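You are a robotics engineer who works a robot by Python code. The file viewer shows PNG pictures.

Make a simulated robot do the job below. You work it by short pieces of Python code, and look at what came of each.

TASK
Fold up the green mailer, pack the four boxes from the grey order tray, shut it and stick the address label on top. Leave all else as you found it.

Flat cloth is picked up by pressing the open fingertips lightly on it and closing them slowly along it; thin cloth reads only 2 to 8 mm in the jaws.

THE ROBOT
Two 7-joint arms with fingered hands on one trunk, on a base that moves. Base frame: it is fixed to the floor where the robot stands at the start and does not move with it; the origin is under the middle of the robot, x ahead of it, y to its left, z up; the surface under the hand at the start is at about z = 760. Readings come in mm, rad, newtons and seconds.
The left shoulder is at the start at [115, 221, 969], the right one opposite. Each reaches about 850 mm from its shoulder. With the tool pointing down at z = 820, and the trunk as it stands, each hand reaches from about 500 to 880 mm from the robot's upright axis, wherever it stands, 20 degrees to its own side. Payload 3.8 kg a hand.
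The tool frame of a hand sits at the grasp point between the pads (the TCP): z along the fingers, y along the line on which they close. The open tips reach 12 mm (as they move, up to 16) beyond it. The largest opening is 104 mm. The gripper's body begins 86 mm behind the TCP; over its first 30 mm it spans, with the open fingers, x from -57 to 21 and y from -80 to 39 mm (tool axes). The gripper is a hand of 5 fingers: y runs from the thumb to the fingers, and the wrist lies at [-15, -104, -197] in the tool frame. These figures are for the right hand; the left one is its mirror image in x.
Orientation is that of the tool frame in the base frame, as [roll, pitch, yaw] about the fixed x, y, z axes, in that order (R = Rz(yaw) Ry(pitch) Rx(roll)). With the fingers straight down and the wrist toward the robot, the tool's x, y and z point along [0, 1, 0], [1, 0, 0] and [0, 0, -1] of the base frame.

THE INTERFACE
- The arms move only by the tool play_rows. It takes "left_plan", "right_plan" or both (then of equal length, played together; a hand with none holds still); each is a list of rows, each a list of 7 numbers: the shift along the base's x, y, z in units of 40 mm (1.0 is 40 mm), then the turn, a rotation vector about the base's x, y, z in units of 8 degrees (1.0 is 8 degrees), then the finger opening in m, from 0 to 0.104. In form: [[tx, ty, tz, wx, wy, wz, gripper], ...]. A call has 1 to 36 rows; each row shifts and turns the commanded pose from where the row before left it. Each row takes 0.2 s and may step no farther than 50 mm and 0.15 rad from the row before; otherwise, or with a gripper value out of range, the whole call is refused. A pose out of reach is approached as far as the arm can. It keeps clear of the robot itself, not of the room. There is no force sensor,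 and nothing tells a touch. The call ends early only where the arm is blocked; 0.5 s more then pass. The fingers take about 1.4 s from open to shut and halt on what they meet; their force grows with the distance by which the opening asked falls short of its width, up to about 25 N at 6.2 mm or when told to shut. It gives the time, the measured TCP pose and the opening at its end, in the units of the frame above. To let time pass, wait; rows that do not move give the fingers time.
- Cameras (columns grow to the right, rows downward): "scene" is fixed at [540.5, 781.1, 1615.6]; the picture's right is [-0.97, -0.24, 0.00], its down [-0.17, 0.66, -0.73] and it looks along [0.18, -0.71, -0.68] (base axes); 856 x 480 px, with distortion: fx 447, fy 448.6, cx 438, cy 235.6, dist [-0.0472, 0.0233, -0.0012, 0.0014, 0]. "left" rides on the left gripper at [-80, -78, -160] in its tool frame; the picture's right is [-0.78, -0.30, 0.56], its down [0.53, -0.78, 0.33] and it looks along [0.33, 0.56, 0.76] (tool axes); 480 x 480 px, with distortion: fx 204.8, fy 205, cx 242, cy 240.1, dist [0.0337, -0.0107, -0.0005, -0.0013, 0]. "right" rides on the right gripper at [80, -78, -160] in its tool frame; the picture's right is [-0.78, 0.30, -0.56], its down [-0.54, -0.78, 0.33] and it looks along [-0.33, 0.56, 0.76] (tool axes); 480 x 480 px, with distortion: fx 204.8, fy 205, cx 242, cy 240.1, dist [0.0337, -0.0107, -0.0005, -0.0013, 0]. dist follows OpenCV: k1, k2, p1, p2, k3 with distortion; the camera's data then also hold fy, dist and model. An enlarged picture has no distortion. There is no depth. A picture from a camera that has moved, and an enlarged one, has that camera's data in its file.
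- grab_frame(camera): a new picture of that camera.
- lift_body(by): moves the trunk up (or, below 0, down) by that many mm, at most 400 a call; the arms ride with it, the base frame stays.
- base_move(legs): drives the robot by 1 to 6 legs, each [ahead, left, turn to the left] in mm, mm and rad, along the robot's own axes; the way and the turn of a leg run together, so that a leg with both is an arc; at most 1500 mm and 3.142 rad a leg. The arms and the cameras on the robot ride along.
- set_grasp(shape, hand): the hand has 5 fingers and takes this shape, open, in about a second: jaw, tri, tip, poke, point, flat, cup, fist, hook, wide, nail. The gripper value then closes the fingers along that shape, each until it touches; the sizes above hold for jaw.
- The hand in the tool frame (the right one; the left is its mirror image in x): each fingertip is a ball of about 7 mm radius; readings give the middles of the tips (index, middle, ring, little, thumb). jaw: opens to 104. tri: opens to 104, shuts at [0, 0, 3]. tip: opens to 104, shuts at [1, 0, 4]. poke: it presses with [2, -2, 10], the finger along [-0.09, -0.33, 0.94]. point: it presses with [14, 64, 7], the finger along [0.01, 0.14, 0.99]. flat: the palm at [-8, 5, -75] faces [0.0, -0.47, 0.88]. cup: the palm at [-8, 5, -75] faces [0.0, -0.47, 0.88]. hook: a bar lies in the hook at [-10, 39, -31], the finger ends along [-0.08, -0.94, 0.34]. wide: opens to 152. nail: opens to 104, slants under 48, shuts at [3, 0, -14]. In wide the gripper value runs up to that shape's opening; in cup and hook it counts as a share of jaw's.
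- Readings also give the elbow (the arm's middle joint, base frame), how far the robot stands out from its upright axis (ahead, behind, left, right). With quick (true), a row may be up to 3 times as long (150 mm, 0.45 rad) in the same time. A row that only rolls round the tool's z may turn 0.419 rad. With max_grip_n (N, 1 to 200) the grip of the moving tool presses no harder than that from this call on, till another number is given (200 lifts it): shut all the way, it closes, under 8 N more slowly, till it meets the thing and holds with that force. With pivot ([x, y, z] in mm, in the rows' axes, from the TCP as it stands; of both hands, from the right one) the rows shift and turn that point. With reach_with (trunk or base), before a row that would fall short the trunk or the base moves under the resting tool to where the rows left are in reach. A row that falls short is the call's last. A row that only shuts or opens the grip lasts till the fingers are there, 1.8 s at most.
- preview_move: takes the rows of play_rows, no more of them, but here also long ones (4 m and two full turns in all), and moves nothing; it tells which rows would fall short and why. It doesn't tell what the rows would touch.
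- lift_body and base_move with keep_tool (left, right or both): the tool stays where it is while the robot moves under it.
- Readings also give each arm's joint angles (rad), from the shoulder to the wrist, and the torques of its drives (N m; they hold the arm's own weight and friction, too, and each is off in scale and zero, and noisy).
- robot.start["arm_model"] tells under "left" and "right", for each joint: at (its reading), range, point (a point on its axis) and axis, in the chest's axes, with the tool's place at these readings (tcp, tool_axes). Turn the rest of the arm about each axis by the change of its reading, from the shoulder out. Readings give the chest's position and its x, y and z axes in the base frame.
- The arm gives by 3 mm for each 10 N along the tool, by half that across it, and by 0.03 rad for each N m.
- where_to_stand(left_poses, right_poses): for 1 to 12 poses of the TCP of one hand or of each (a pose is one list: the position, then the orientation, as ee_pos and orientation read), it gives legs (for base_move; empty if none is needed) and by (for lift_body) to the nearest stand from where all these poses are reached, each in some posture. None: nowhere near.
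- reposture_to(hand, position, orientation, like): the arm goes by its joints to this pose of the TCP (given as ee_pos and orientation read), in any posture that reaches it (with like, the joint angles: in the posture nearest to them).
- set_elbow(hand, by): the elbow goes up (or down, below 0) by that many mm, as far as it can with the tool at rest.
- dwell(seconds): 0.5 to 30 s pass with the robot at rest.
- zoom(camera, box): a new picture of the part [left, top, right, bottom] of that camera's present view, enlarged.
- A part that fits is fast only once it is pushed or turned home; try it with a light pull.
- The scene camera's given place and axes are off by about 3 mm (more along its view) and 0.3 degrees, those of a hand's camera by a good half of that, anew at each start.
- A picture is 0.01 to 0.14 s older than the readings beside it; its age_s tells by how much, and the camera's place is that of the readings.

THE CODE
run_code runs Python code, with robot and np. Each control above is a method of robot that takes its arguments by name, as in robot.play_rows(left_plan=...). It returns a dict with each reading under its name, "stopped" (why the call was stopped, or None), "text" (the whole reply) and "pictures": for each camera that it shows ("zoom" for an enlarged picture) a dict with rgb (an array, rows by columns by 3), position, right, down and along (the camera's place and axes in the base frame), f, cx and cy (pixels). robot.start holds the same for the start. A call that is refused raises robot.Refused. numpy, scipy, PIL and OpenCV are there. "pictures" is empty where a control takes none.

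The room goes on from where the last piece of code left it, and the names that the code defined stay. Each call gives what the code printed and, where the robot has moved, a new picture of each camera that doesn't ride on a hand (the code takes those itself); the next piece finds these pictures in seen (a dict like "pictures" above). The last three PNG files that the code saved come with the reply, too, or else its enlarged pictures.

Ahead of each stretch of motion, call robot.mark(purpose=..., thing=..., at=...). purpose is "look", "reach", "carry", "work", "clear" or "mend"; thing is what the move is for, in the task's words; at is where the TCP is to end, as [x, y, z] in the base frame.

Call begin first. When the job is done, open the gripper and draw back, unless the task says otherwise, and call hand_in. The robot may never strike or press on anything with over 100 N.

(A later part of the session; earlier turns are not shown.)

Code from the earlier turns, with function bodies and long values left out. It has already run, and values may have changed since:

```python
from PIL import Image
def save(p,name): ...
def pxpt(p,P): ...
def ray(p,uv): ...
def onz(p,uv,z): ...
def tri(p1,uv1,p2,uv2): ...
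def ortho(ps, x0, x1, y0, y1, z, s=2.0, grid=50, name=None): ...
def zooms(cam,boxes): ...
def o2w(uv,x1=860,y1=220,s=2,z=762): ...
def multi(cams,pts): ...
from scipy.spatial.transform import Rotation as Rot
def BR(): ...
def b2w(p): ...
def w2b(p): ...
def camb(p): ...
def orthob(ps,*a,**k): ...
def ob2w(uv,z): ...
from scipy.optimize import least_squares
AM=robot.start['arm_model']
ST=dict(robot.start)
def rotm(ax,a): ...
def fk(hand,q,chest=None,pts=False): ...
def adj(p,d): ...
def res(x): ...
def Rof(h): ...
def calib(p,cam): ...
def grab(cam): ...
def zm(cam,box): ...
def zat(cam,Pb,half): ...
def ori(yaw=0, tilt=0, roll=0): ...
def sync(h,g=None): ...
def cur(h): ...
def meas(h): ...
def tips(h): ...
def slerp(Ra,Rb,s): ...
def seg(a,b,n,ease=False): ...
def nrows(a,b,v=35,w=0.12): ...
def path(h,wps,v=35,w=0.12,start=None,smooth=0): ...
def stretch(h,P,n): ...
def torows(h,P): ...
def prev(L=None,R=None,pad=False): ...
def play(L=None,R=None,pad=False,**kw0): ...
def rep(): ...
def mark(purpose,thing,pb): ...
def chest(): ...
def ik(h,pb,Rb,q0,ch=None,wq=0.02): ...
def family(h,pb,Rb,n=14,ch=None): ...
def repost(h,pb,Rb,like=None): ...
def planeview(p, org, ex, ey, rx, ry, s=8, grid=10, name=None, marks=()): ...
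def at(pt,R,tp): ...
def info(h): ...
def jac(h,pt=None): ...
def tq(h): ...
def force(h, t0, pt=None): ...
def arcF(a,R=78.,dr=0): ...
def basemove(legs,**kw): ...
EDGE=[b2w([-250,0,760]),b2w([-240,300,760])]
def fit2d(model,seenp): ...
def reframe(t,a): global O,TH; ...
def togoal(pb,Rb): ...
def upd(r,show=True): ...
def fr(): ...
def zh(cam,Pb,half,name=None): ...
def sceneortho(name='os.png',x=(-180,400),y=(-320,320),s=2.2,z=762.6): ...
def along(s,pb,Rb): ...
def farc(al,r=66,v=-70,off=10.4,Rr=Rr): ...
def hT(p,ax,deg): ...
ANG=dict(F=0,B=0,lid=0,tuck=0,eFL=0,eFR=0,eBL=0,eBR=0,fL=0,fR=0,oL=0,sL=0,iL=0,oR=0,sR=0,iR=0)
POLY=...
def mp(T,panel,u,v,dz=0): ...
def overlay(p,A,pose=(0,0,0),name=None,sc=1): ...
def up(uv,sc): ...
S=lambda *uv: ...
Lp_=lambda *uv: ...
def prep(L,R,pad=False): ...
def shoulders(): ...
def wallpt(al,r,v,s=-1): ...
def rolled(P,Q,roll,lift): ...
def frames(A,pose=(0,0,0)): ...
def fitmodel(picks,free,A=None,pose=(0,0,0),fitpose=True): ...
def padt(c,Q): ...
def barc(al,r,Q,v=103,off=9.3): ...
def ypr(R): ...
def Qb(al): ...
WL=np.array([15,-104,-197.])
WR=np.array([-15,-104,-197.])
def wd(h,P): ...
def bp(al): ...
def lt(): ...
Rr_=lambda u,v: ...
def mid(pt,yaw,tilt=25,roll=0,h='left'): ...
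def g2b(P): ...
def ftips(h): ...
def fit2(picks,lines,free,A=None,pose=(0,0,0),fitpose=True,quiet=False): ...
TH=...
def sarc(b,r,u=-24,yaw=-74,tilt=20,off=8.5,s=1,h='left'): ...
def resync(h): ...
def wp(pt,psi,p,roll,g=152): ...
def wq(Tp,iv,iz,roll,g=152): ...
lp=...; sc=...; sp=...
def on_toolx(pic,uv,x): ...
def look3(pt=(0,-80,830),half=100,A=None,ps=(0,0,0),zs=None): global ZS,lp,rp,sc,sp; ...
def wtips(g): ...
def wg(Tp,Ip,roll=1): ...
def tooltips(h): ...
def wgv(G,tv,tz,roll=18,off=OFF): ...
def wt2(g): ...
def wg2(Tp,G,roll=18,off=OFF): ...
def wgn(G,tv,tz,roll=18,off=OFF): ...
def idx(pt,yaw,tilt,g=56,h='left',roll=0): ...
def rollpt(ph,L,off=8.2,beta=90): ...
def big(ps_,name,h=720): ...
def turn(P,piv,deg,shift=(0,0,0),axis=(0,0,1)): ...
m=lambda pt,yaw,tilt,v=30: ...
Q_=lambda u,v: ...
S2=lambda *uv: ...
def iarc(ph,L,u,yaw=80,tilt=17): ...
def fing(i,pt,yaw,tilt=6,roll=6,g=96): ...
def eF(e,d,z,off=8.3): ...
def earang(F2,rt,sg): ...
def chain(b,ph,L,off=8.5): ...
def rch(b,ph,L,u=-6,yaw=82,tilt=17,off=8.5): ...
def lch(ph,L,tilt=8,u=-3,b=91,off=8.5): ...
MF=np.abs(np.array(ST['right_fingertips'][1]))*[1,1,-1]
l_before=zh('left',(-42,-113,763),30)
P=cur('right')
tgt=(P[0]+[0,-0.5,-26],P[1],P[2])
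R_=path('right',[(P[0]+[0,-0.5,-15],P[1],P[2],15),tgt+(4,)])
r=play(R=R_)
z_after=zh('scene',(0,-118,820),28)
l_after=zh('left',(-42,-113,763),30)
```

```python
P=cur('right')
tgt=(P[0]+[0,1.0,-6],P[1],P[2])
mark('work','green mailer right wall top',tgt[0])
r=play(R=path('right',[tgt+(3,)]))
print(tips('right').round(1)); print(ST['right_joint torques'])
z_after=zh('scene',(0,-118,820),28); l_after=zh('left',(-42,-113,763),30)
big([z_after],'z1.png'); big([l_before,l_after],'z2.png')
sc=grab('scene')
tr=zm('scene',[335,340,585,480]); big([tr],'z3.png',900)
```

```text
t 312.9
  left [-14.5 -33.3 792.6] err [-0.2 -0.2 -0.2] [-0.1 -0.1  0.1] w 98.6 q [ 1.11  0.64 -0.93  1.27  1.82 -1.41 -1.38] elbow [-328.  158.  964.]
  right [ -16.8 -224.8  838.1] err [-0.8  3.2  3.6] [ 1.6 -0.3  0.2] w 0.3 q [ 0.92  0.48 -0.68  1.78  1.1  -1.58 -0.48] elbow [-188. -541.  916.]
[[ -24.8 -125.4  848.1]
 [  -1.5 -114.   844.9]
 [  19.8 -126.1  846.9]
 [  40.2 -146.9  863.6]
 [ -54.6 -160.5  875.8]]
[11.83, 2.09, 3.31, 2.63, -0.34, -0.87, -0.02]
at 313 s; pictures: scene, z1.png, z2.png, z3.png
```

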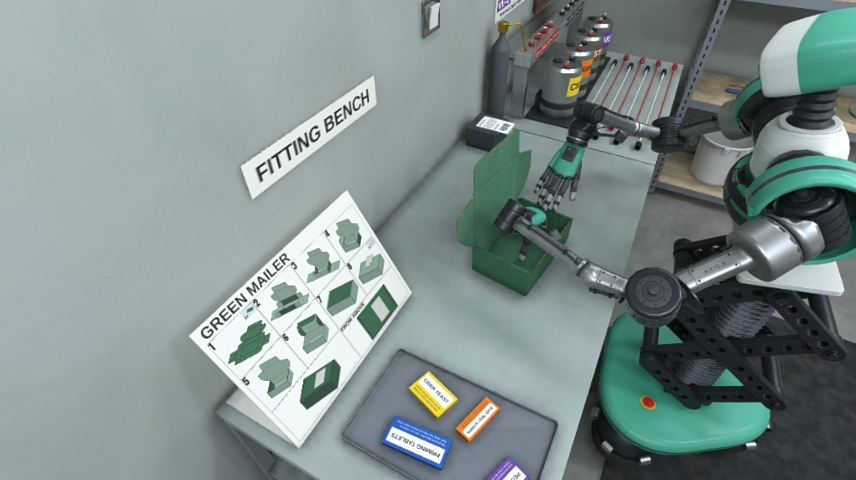

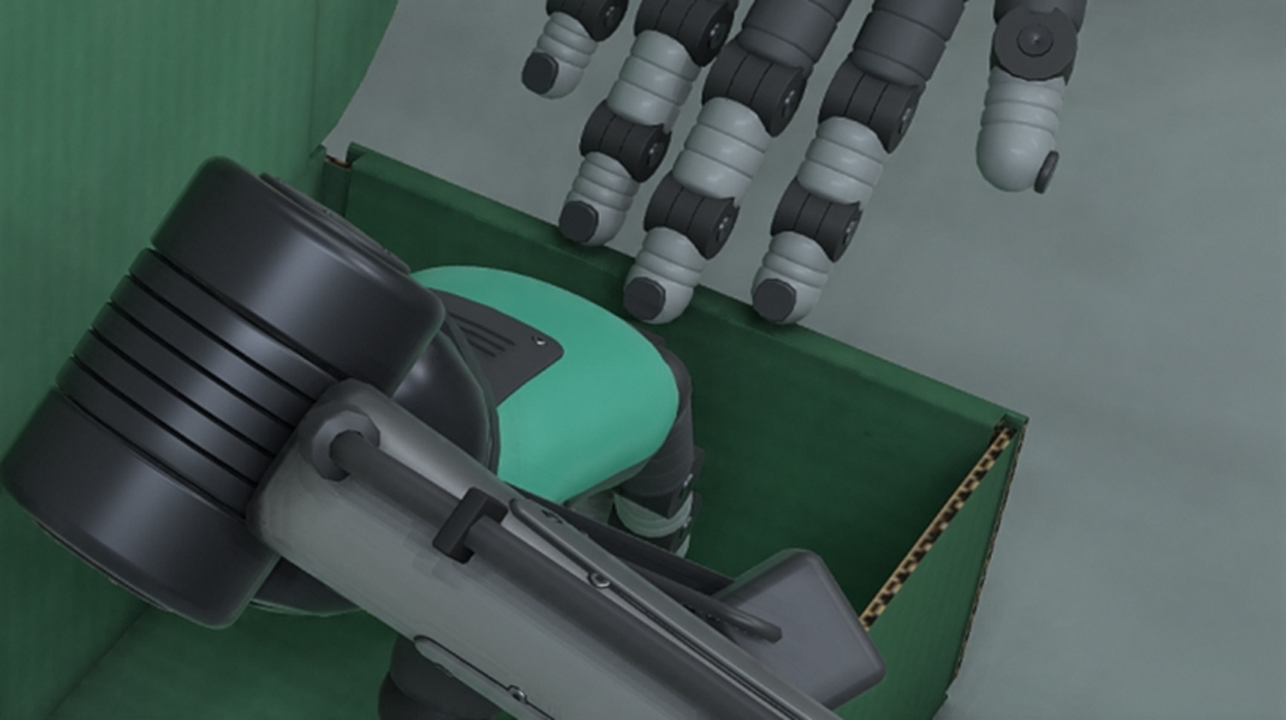

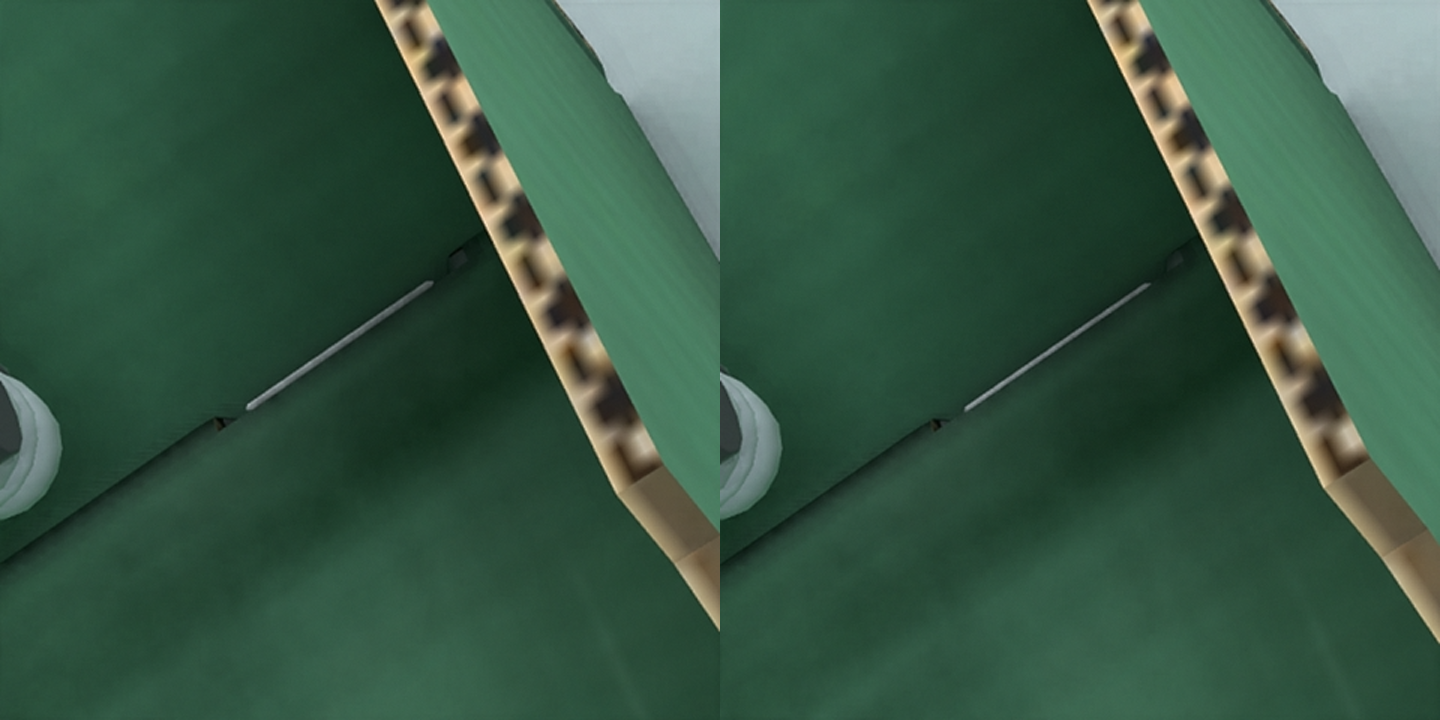

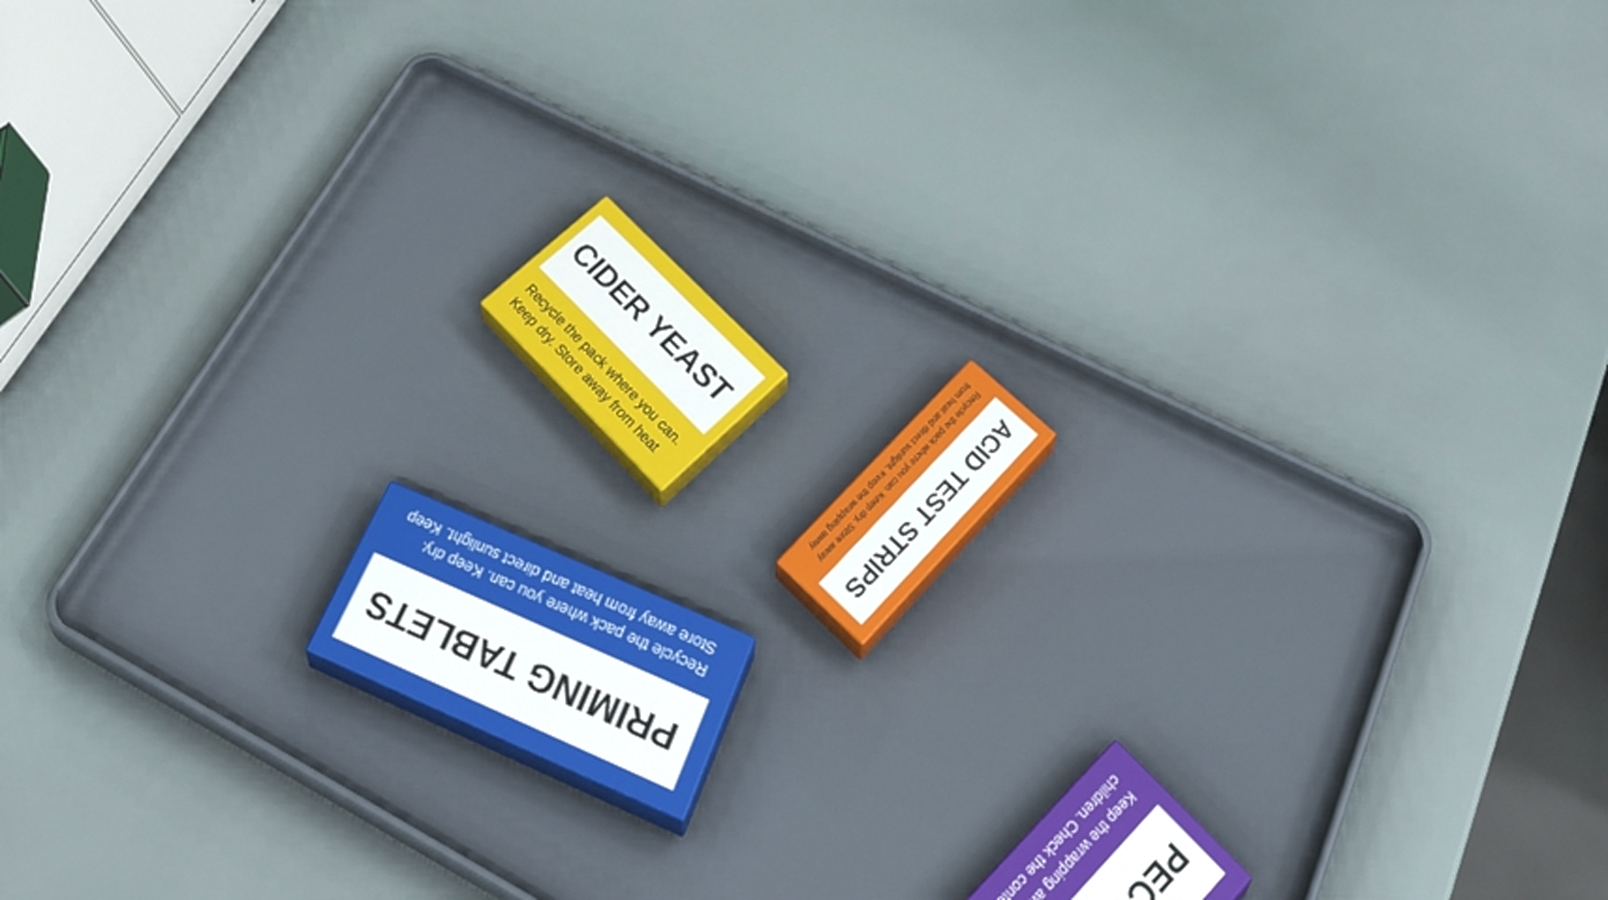

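```python
zY=zm('scene',[385,367,481,421]); zB=zm('scene',[362,412,472,474]); zO=zm('scene',[432,393,528,447]); zP=zm('scene',[462,426,558,480])
def stack(ps_,name,s=1.0):
    ims=[np.asarray(p['rgb']) for p in ps_]
    Image.fromarray(np.vstack([np.hstack(ims[:2]),np.hstack(ims[2:])])).save(name)
stack([zY,zB,zO,zP],'z1.png')
print([z['rgb'].shape for z in (zY,zB,zO,zP)])
rp=grab('right'); print(pxpt(rp,[[600,420,770]]))
zr=zm('right',[230,0,350,120]); big([zr],'z2.png')
card=zm('scene',[180,185,420,455]); big([card],'z3.png',1000)
```

```text
[(479, 856, 3), (479, 856, 3), (479, 856, 3), (479, 856, 3)]
[[293.48971662  -3.59480356]]
at 313 s; pictures: z1.png, z2.png, z3.png
```

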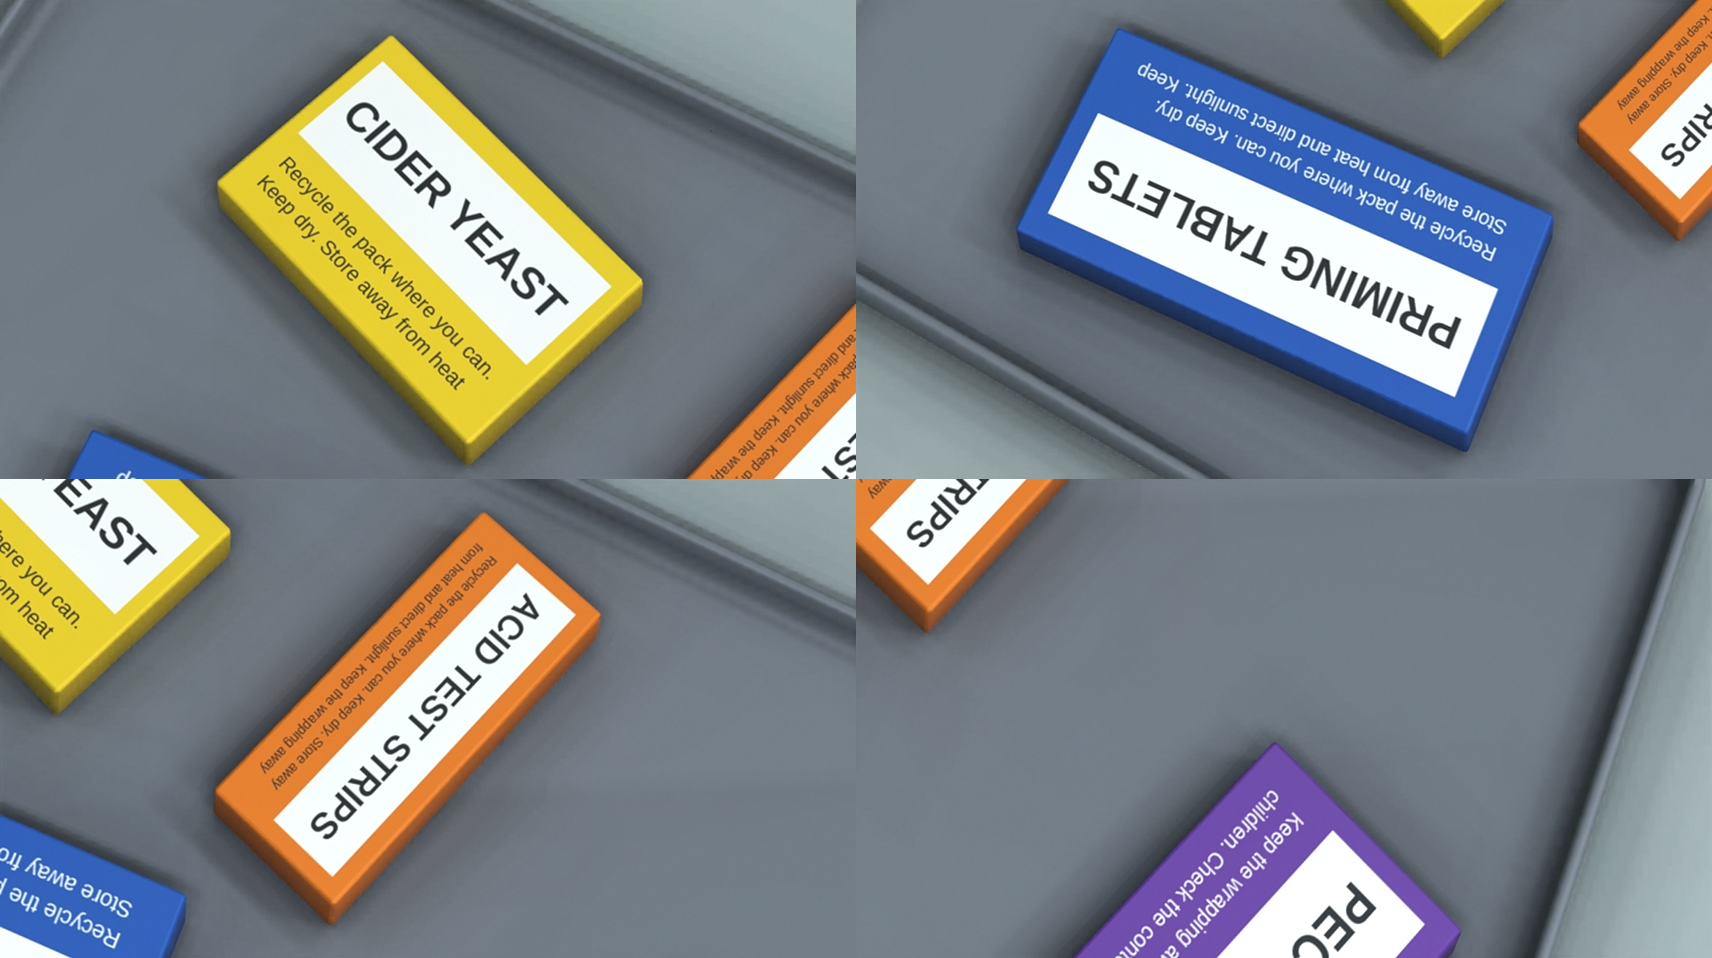

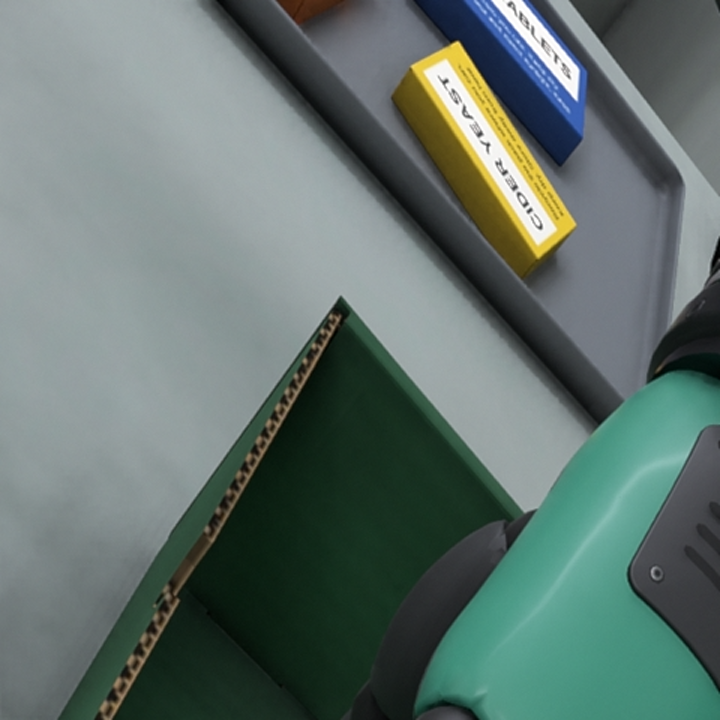

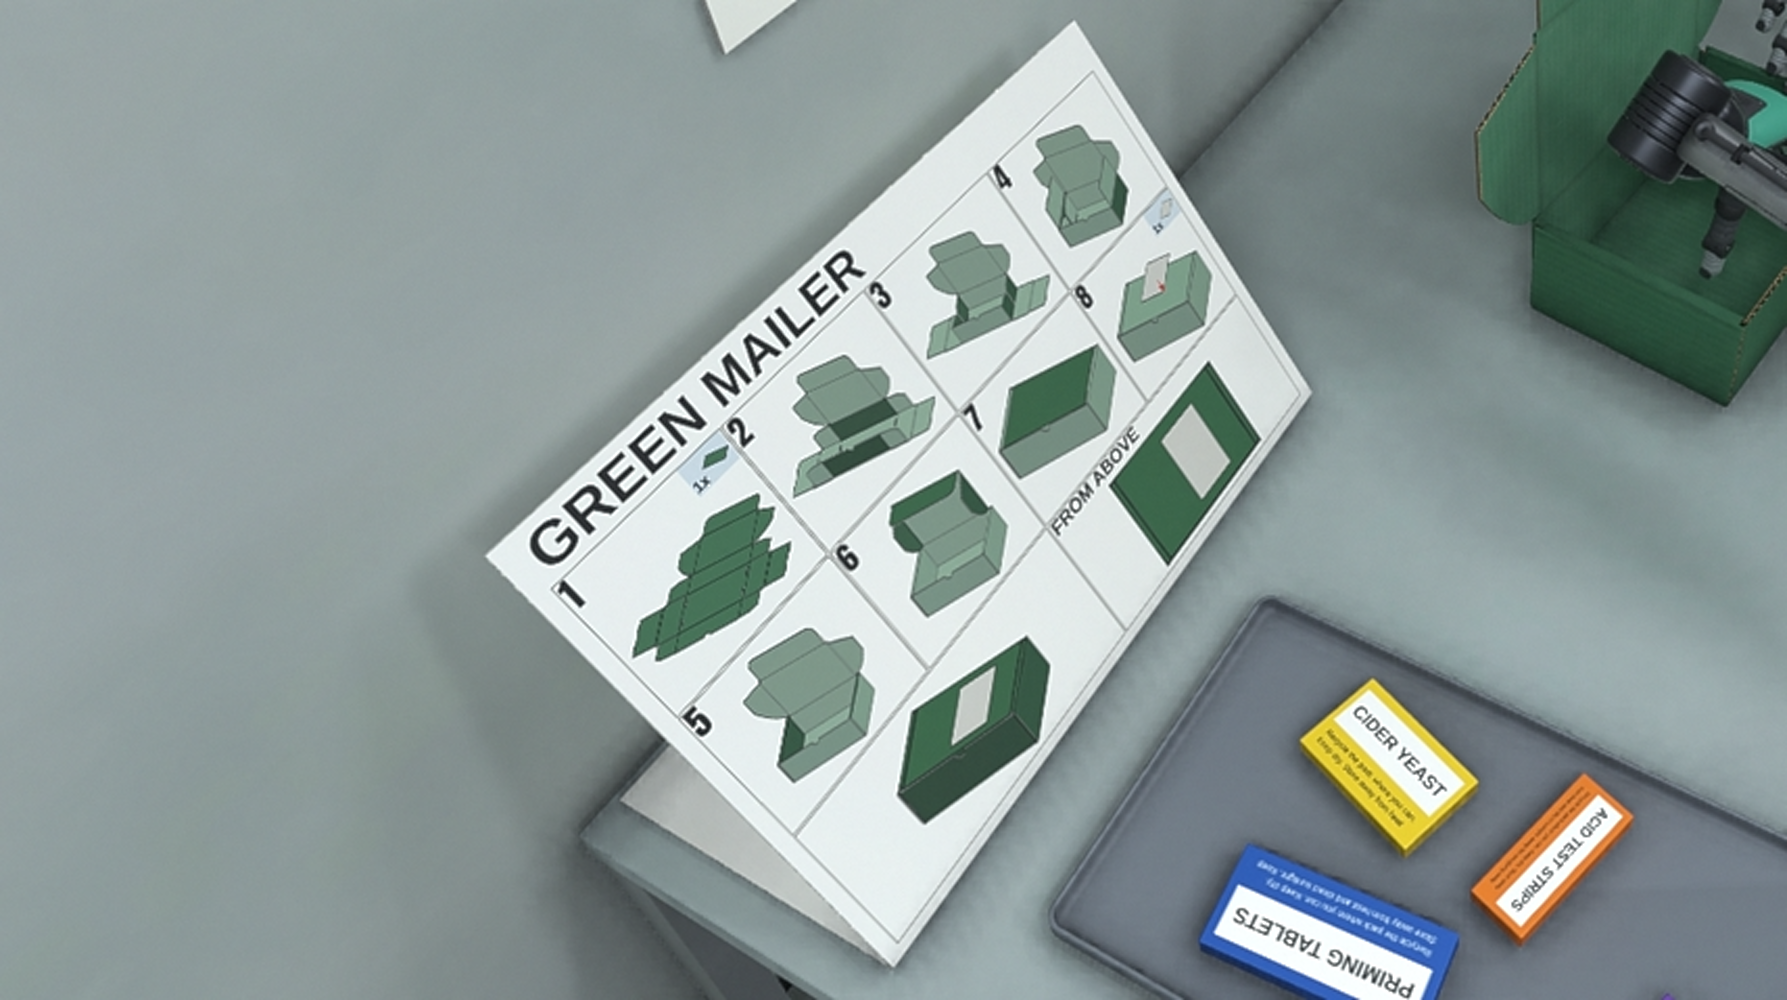

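```python
def cub(x,sx,sy,top,z0):
    cx,cy,a,L,W,Hh=x; c,s=np.cos(a),np.sin(a)
    return np.array([cx+c*sx*L/2-s*sy*W/2, cy+s*sx*L/2+c*sy*W/2, z0+(Hh if top else 0)])
def fitcub(picks,x0,z0=762.5,fix={}):
    PR=[(np.array(p['position']),ray(p,uv),k) for p,uv,k in picks]
    def f(x):
        r=[]
        for c,d,k in PR:
            X=cub(x,*k,z0)-c; r+=list(X-d*(X@d))
        return np.array(r+[10*(x[i]-v) for i,v in fix.items()]+list(1e-4*(x-x0)))
    x0=np.array(x0,float); s=least_squares(f,x0); x=s.x
    print('c',x[:2].round(1),'ang',np.degrees(x[2]).round(1),'LWH',x[3:].round(1),'res',np.linalg.norm(s.fun[:3*len(PR)].reshape(-1,3),axis=1).round(1)); return x
for nm,p,pts in (('Y',zY,[(391,35),(643,280),(467,445),(217,182)]),('B',zB,[(1118-856,27),(1553-856,214),(1470-856,435),(1017-856,229)]),('O',zO,[(484,32),(602,134),(332,426),(215,312)]),('P',zP,[(1275-856,742-479),(1461-856,930-479),(1077-856,957-479)])):
    print(nm,[onz(p,uv,785)[:2].round(1) for uv in pts])
k=1.5
Yc=fitcub([(zY,(391,35),(1,-1,1)),(zY,(643,280),(-1,-1,1)),(zY,(467,445),(-1,1,1)),(zY,(217,182),(1,1,1)),(zY,(467,466),(-1,1,0)),(zY,(642,299),(-1,-1,0)),(zY,(219,203),(1,1,0)),
  (zr,(459/k,41/k),(-1,1,1)),(zr,(577/k,224/k),(1,1,1)),(zr,(540/k,262/k),(1,-1,1)),(zr,(411/k,67/k),(-1,-1,1)),(zr,(392/k,97/k),(-1,-1,0)),(zr,(523/k,279/k),(1,-1,0))],[655,350,-0.6,80,58,22])
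Bc=fitcub([(zB,(262,27),(1,-1,1)),(zB,(697,214),(-1,-1,1)),(zB,(614,435),(-1,1,1)),(zB,(161,229),(1,1,1)),(zB,(611,453),(-1,1,0)),(zB,(163,248),(1,1,0)),
  (zr,(586/k,66/k),(1,1,1)),(zr,(583/k,136/k),(1,-1,1)),(zr,(562/k,166/k),(1,-1,0))],[660,455,-0.1,120,62,22])
Oc=fitcub([(zO,(484,32),(-1,-1,1)),(zO,(602,134),(-1,1,1)),(zO,(332,426),(1,1,1)),(zO,(215,312),(1,-1,1)),(zO,(330,446),(1,1,0)),(zO,(214,331),(1,-1,0))],[560,385,1.0,90,35,22])
print([onz(tr,(u/1.875,v/1.875),775)[:2].round(0) for u,v in [(425,50),(1432,525),(45,615),(1322,899),(520,899)]])
print(EDGE)
```

```text
Y [array([679. , 326.7]), array([608.4, 370.9]), array([637.2, 417.1]), array([707.7, 372.2])]
B [array([716.9, 433.9]), array([599.9, 451.6]), array([607.2, 505.3]), array([724.7, 487.3])]
O [array([553.9, 352.4]), array([524.5, 369.4]), array([569.7, 446.3]), array([598.8, 429.1])]
P [array([494.9, 454. ]), array([454. , 480.6]), array([527.5, 504.6])]
c [659.3 367.8] ang -31.9 LWH [84.3 53.5 15.1] res [0.7 0.4 1.  0.3 1.3 2.7 2.2 0.7 1.2 0.6 0.9 4.  6.3]
c [663.1 467.5] ang -8.3 LWH [118.9  53.3  16.7] res [0.9 0.3 1.  0.2 0.8 2.3 2.1 0.9 4.1]
c [562.  393.6] ang 59.6 LWH [90.3 34.4 10.1] res [0.1 0.1 0.1 0.1 0.1 0.2]
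[array([755., 283.]), array([410., 365.]), array([805., 494.]), array([433., 478.]), array([647., 533.])]
[array([ 242.014473  , -203.85844816,  760.        ]), array([310.09432992,  88.48575493, 760.        ])]
at 313 s; pictures: none, as the robot has not moved
```

```python
print(tri(zY,(467,445),zr,(459/k,41/k)),tri(zY,(217,182),zr,(577/k,224/k)),tri(zY,(391,35),zr,(540/k,262/k)),tri(zY,(643,280),zr,(411/k,67/k)))
print(tri(zY,(642,299),zr,(392/k,97/k)))
print(tri(zB,(161,229),zr,(586/k,66/k)),tri(zB,(262,27),zr,(583/k,136/k)))
# vertical edges in the right camera
def vh(p,uvt,uvb,xy):
    out=[]
    for uv in (uvt,uvb):
        d=ray(p,uv); o=np.array(p['position']); t=(np.array(xy)-o[:2])@d[:2]/(d[:2]@d[:2]); out.append(o[2]+t*d[2])
    return np.round(out,1)
print(vh(zr,(411/k,67/k),(392/k,97/k),(609,368)),vh(zr,(540/k,262/k),(523/k,279/k),(680,323)),vh(zr,(583/k,136/k),(562/k,166/k),(718,432)))
print(zr['position'],zY['position'])
zr2=zm('right',[280,0,340,60]); big([zr2],'z2.png',960)
```

```text
(array([637.88723775, 413.96664624, 777.81613711]), np.float64(0.26044310458491743)) (array([708.77207211, 368.95556645, 777.97820291]), np.float64(0.8020463002358352)) (array([680.71059327, 322.23987472, 777.2802047 ]), np.float64(0.8294891927017788)) (array([608.77093331, 367.36051631, 777.51497315]), np.float64(0.5652271501836993))
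(array([608.82538521, 366.69578961, 767.03489274]), np.float64(0.6332872898154742))
(array([724.89949014, 485.95542383, 779.76694649]), np.float64(2.055021223613312)) (array([717.53469385, 431.80967802, 779.27838514]), np.float64(1.2271190422580227))
[777.2 766.5] [777.3 769.3] [779.  766.9]
[ 346.60422988 -296.17045372 1009.57714535] [ 540.25553673  780.39487619 1615.71519729]
at 313 s; pictures: z2.png
```

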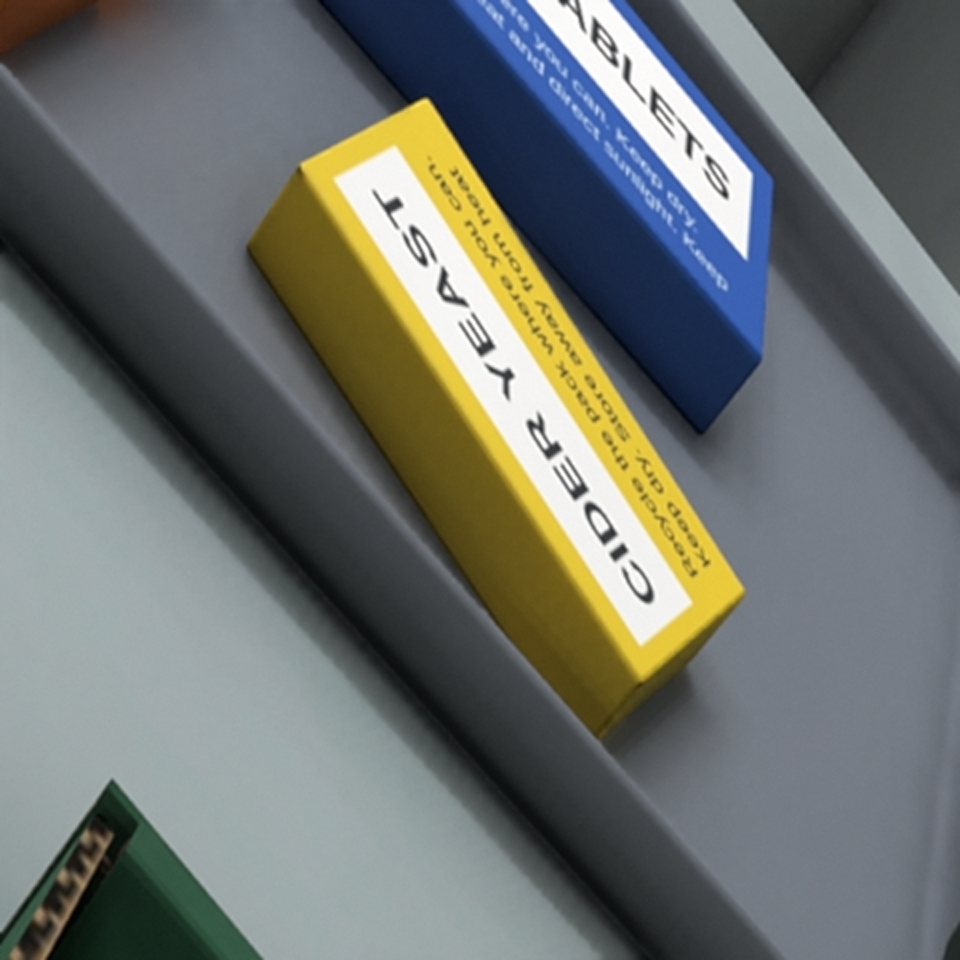

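```python
print(shoulders(), w2b([-41,-145.2,0]).round(0))
print(WL,WR); print(AM['left']['range'])
def oriw(yaw,tilt=0,roll=0): return ori(yaw-np.degrees(TH),tilt,roll)
def pose6(pb,Rb): return [float(x) for x in b2w(pb)]+[float(x) for x in Rot.from_matrix(BR()@Rb).as_euler('xyz')]
LP=[pose6(w2b([663,467,775]),oriw(-98)),pose6(w2b([659,368,775]),oriw(-32)),pose6(w2b([562,394,775]),oriw(-30)),pose6(w2b([500,510,775]),oriw(-33)),pose6((0,-40,775),ori(-90)),pose6((0,36,775),ori(-90)),pose6((0,-40,880),ori(-90))]
w=robot.where_to_stand(left_poses=LP); print(w['text'][:600])
```

```text
[array([-513.,  -18., 1099.]), array([-422., -451., 1109.])] [-515. -271.    0.]
[  15. -104. -197.] [ -15. -104. -197.]
[[-1.15192, 2.96706], [-0.40143, 2.56563], [-2.56563, 2.56563], [0.03491, 2.51327], [-2.86234, 2.86234], [-2.00713, 2.00713], [-3.00197, 3.00197]]
legs: [[75.0, 300.0, 0.0], [0.0, 0.0, -0.262]]
by: 0.0
at 313 s; pictures: scene
```

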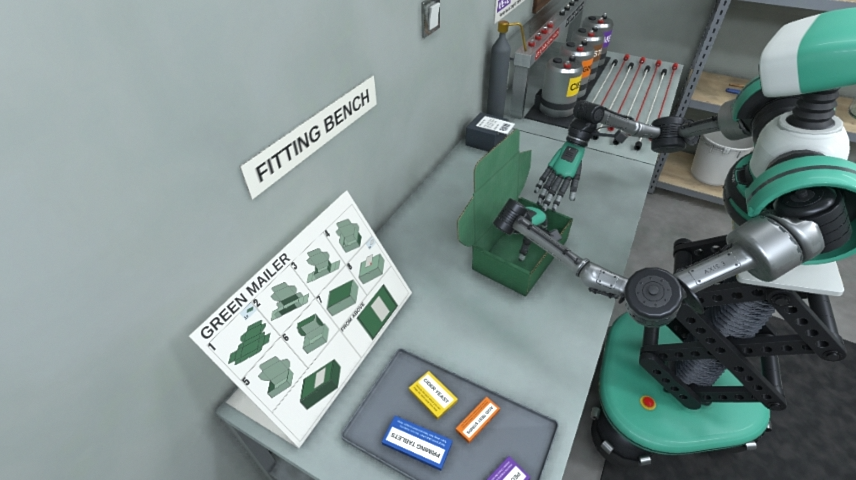

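```python
def chest_at(x,y,hd,dz=0):
    b0=np.array(ST['robot x, y, heading']); Rz=rotm([0,0,1],hd-b0[2]); c=np.array(ST['chest position'])-[b0[0],b0[1],0]
    return Rz@c+[x,y,dz],Rz@np.array(ST['chest axes']).T
def edged(x,y):
    d=(EDGE[1]-EDGE[0])[:2]; d/=np.linalg.norm(d); return float(np.cross(d,np.array([x,y])-EDGE[0][:2]))
qL=np.array(ST['left_joint angles']); qR=np.array(ST['right_joint angles'])
tests=[('blue',w2b([663,467,775]),oriw(-98)),('yelL',w2b([659,368,775]),oriw(-32)),('yelW',w2b([659,368,775]),oriw(-122)),('or',w2b([562,394,775]),oriw(-30)),('pur',w2b([500,510,775]),oriw(-33)),('R',np.array((0,-40,775)),ori(-90)),('Rup',np.array((0,-40,880)),ori(-90)),('L',np.array((0,36,775)),ori(-90)),('R0',np.array((0,-40,786)),ori(0))]
for st in [(48,125,-0.27),(50,135,-0.33),(42,100,-0.33)]:
    ch=chest_at(*st); sh=[w2b(fk(h,q,ch,pts=True)[2][1]).round(0) for h,q in (('left',qL),('right',qR))]
    print(st,'edge',round(edged(*st[:2])),sh)
    for nm,p,Q in tests:
        q,e,ea=ik('left',p,Q,qL,ch); print('  ',nm,round(np.linalg.norm(p+Q@WL-sh[0])),q.round(2),round(e,1),round(ea,3))
```

```text
(48, 125, -0.27) edge 264 [array([-496.,  264., 1099.]), array([-457., -176., 1109.])]
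   blue 584 [ 1.09  1.06 -0.84  0.9   1.87 -1.58 -1.72] 0.0 0.0
   yelL 440 [ 0.83  1.38 -0.89  1.77  1.29 -0.74  0.1 ] 0.0 0.001
   yelW 583 [ 1.21  0.86 -0.94  0.91  1.77 -1.73 -1.88] 0.0 0.0
   or 355 [ 0.01  0.41  0.48  2.12  0.74 -1.5  -0.38] 0.0 0.0
   pur 366 [-0.1   0.34  0.89  2.08  0.97 -1.64 -0.75] 0.0 0.0
   R 563 [ 1.26  0.08 -1.18  1.07  1.44 -1.18 -0.86] 0.0 0.0
   Rup 549 [ 1.41  0.1  -1.13  1.17  1.5  -1.32 -0.72] 0.0 0.0
   L 541 [ 1.22  0.28 -1.13  1.23  1.48 -1.23 -0.92] 0.0 0.0
   R0 501 [ 0.97 -0.03 -1.07  1.47  0.14 -1.53  0.98] 0.0 0.0
(50, 135, -0.33) edge 264 [array([-483.,  272., 1099.]), array([-470., -170., 1109.])]
   blue 569 [ 0.98  1.2  -0.81  1.03  1.96 -1.51 -1.69] 0.0 0.0
   yelL 425 [ 0.19  0.72  0.22  1.83  0.87 -1.29 -0.21] 0.0 0.0
   yelW 568 [ 1.13  0.98 -0.9   1.03  1.82 -1.69 -1.83] 0.0 0.0
   or 341 [-0.03  0.32  0.57  2.18  0.71 -1.53 -0.42] 0.0 0.0
   pur 354 [ 1.03  2.15 -1.54  2.13  2.13 -0.29 -0.74] 0.0 0.0
   R 554 [ 1.24  0.15 -1.16  1.14  1.41 -1.17 -0.81] 0.0 0.0
   Rup 540 [ 1.39  0.16 -1.11  1.24  1.48 -1.31 -0.67] 0.0 0.0
   L 531 [ 1.19  0.35 -1.11  1.3   1.46 -1.22 -0.87] 0.0 0.0
   R0 495 [ 0.96  0.01 -1.05  1.5   0.12 -1.56  1.01] 0.0 0.0
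(42, 100, -0.33) edge 264 [array([-478.,  236., 1099.]), array([-465., -206., 1109.])]
   blue 591 [ 1.05  1.15 -0.82  0.84  1.92 -1.6  -1.8 ] 0.0 0.0
   yelL 441 [ 0.18  0.76  0.28  1.76  0.94 -1.28 -0.3 ] 0.0 0.0
   yelW 583 [ 1.16  0.98 -0.9   0.91  1.8  -1.74 -1.93] 0.0 0.0
   or 361 [-0.02  0.36  0.65  2.1   0.78 -1.54 -0.49] 0.0 0.0
   pur 383 [-0.11  0.34  1.03  2.01  1.01 -1.67 -0.83] 0.0 0.0
   R 537 [ 1.21  0.26 -1.13  1.25  1.42 -1.2  -0.81] 0.0 0.0
   Rup 523 [ 1.36  0.27 -1.08  1.34  1.5  -1.34 -0.68] 0.0 0.0
   L 518 [ 1.17  0.45 -1.08  1.37  1.49 -1.24 -0.89] 0.0 0.0
   R0 471 [ 0.89  0.1  -0.99  1.62  0.11 -1.58  0.95] 0.0 0.0
at 313 s; pictures: none, as the robot has not moved
```

```python
ch=chest_at(42,102,-0.32)
PR_=(np.array([-70,-310,930.]),ori(55,0),104)
print(ik('right',PR_[0],PR_[1],qR,ch))
P=cur('right'); Q=cur('left')
R_=path('right',[(P[0]+[0,-2,22],P[1],104,22),PR_],smooth=1)
L_=path('left',[(Q[0]+[0,8,35],ori(-90,7),90,25),((-25,-10,890),ori(-85,0),70)],smooth=1)
mark('clear','green mailer',L_[-1][0])
pv=prev(L_,R_,pad=True)
if 'fall short' not in pv['text']:
    r=play(L_,R_,pad=True)
    print(np.array(ST['left_fingertips']))
    look3((0,-20,830),130,zs=[('left',(0,-113,763),70)])
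```

```text
(array([ 0.46158021,  0.70956273,  0.32462154,  1.93922587,  1.31561789,
       -1.85493184, -0.61895462]), np.float64(0.025627348225960585), np.float64(0.0001153182801589845))
preview 7 rows: every row is in reach
left fingertips at the last pose, as now bent (base frame): [[488.0, -131.0, 879.0], [504.0, -136.0, 878.0], [520.0, -140.0, 881.0], [536.0, -142.0, 901.0], [526.0, -18.0, 880.0]]
right fingertips at the last pose, as now bent (base frame): [[433.0, -276.0, 948.0], [456.0, -287.0, 946.0], [459.0, -312.0, 947.0], [454.0, -342.0, 960.0], [385.0, -274.0, 969.0]]
t 314.8
  left [-23.8 -12.3 882.1] err [ 1.2 -2.3 -7.9] [-0.1  0.2  0.2] w 70.9 q [ 1.26  0.75 -0.93  1.49  1.75 -1.49 -1.07] elbow [-331.  186. 1006.]
  right [ -72.1 -310.5  921.5] err [-2.1 -0.5 -8.5] [ 0.2 -0.3 -0. ] w 0.3 q [ 0.62  0.78 -0.3   2.37  1.04 -1.58  0.16] elbow [-251. -641.  917.]
[[ -5.9  42.2   4.3]
 [ 10.1  42.2   3.5]
 [ 28.5  43.1   1.1]
 [ 42.9  43.7 -12.6]
 [  0.  -42.8   3.5]]
at 315 s; pictures: scene, ov.png, ov2.png, z1.png
```

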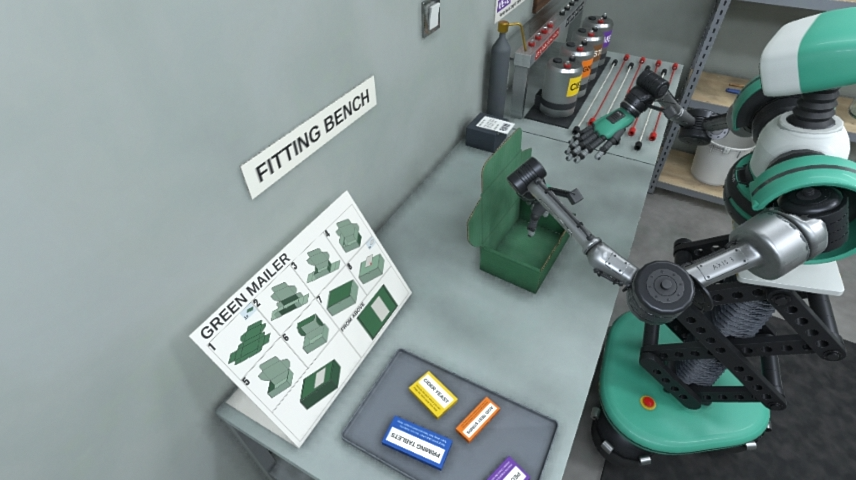

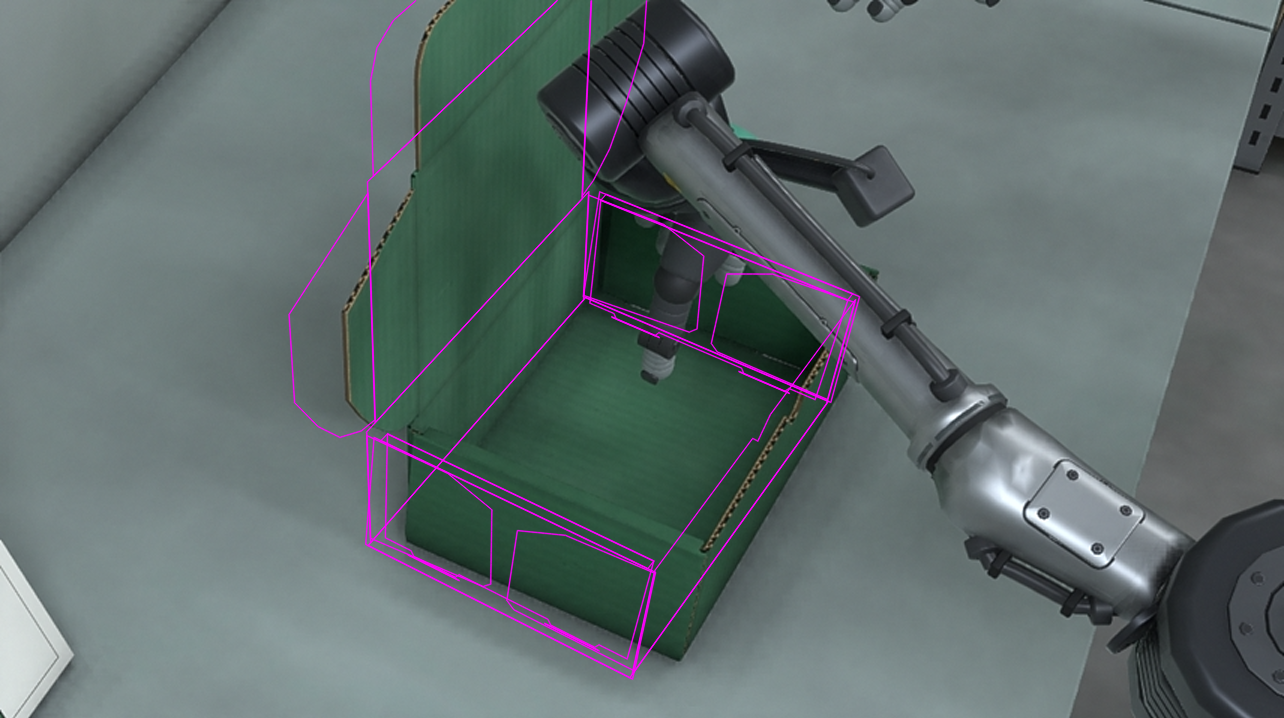

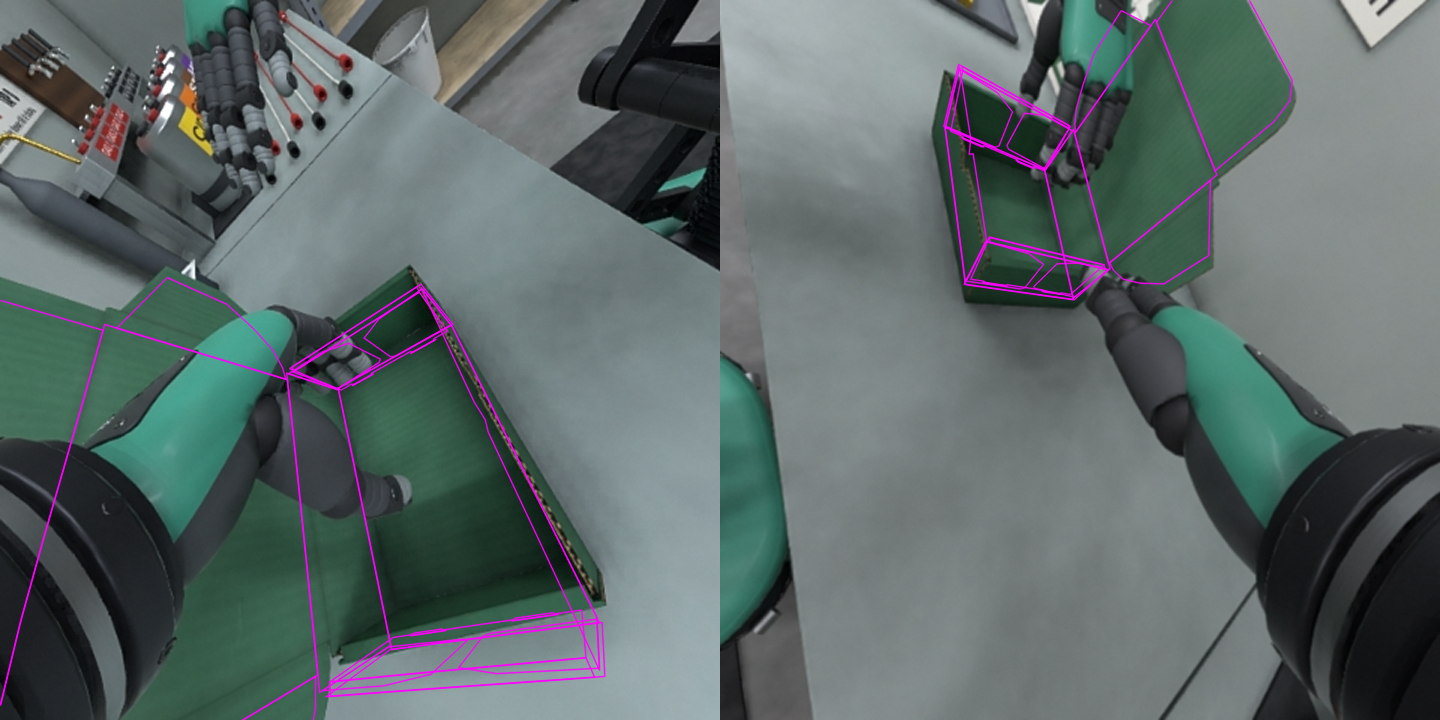

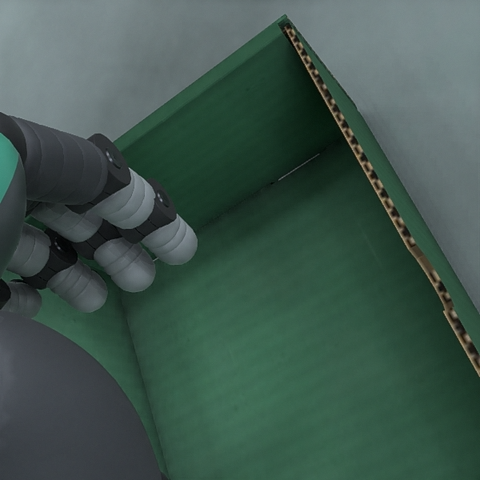

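```python
resync('left'); resync('right')
big([sp],'a.png',718); big([lp,rp],'b.png',720)
```

```text
resync left [ 0.  -0.2 -7.8]
resync right [-0.7  0.9 -7.5]
at 315 s; pictures: scene, a.png, b.png
```

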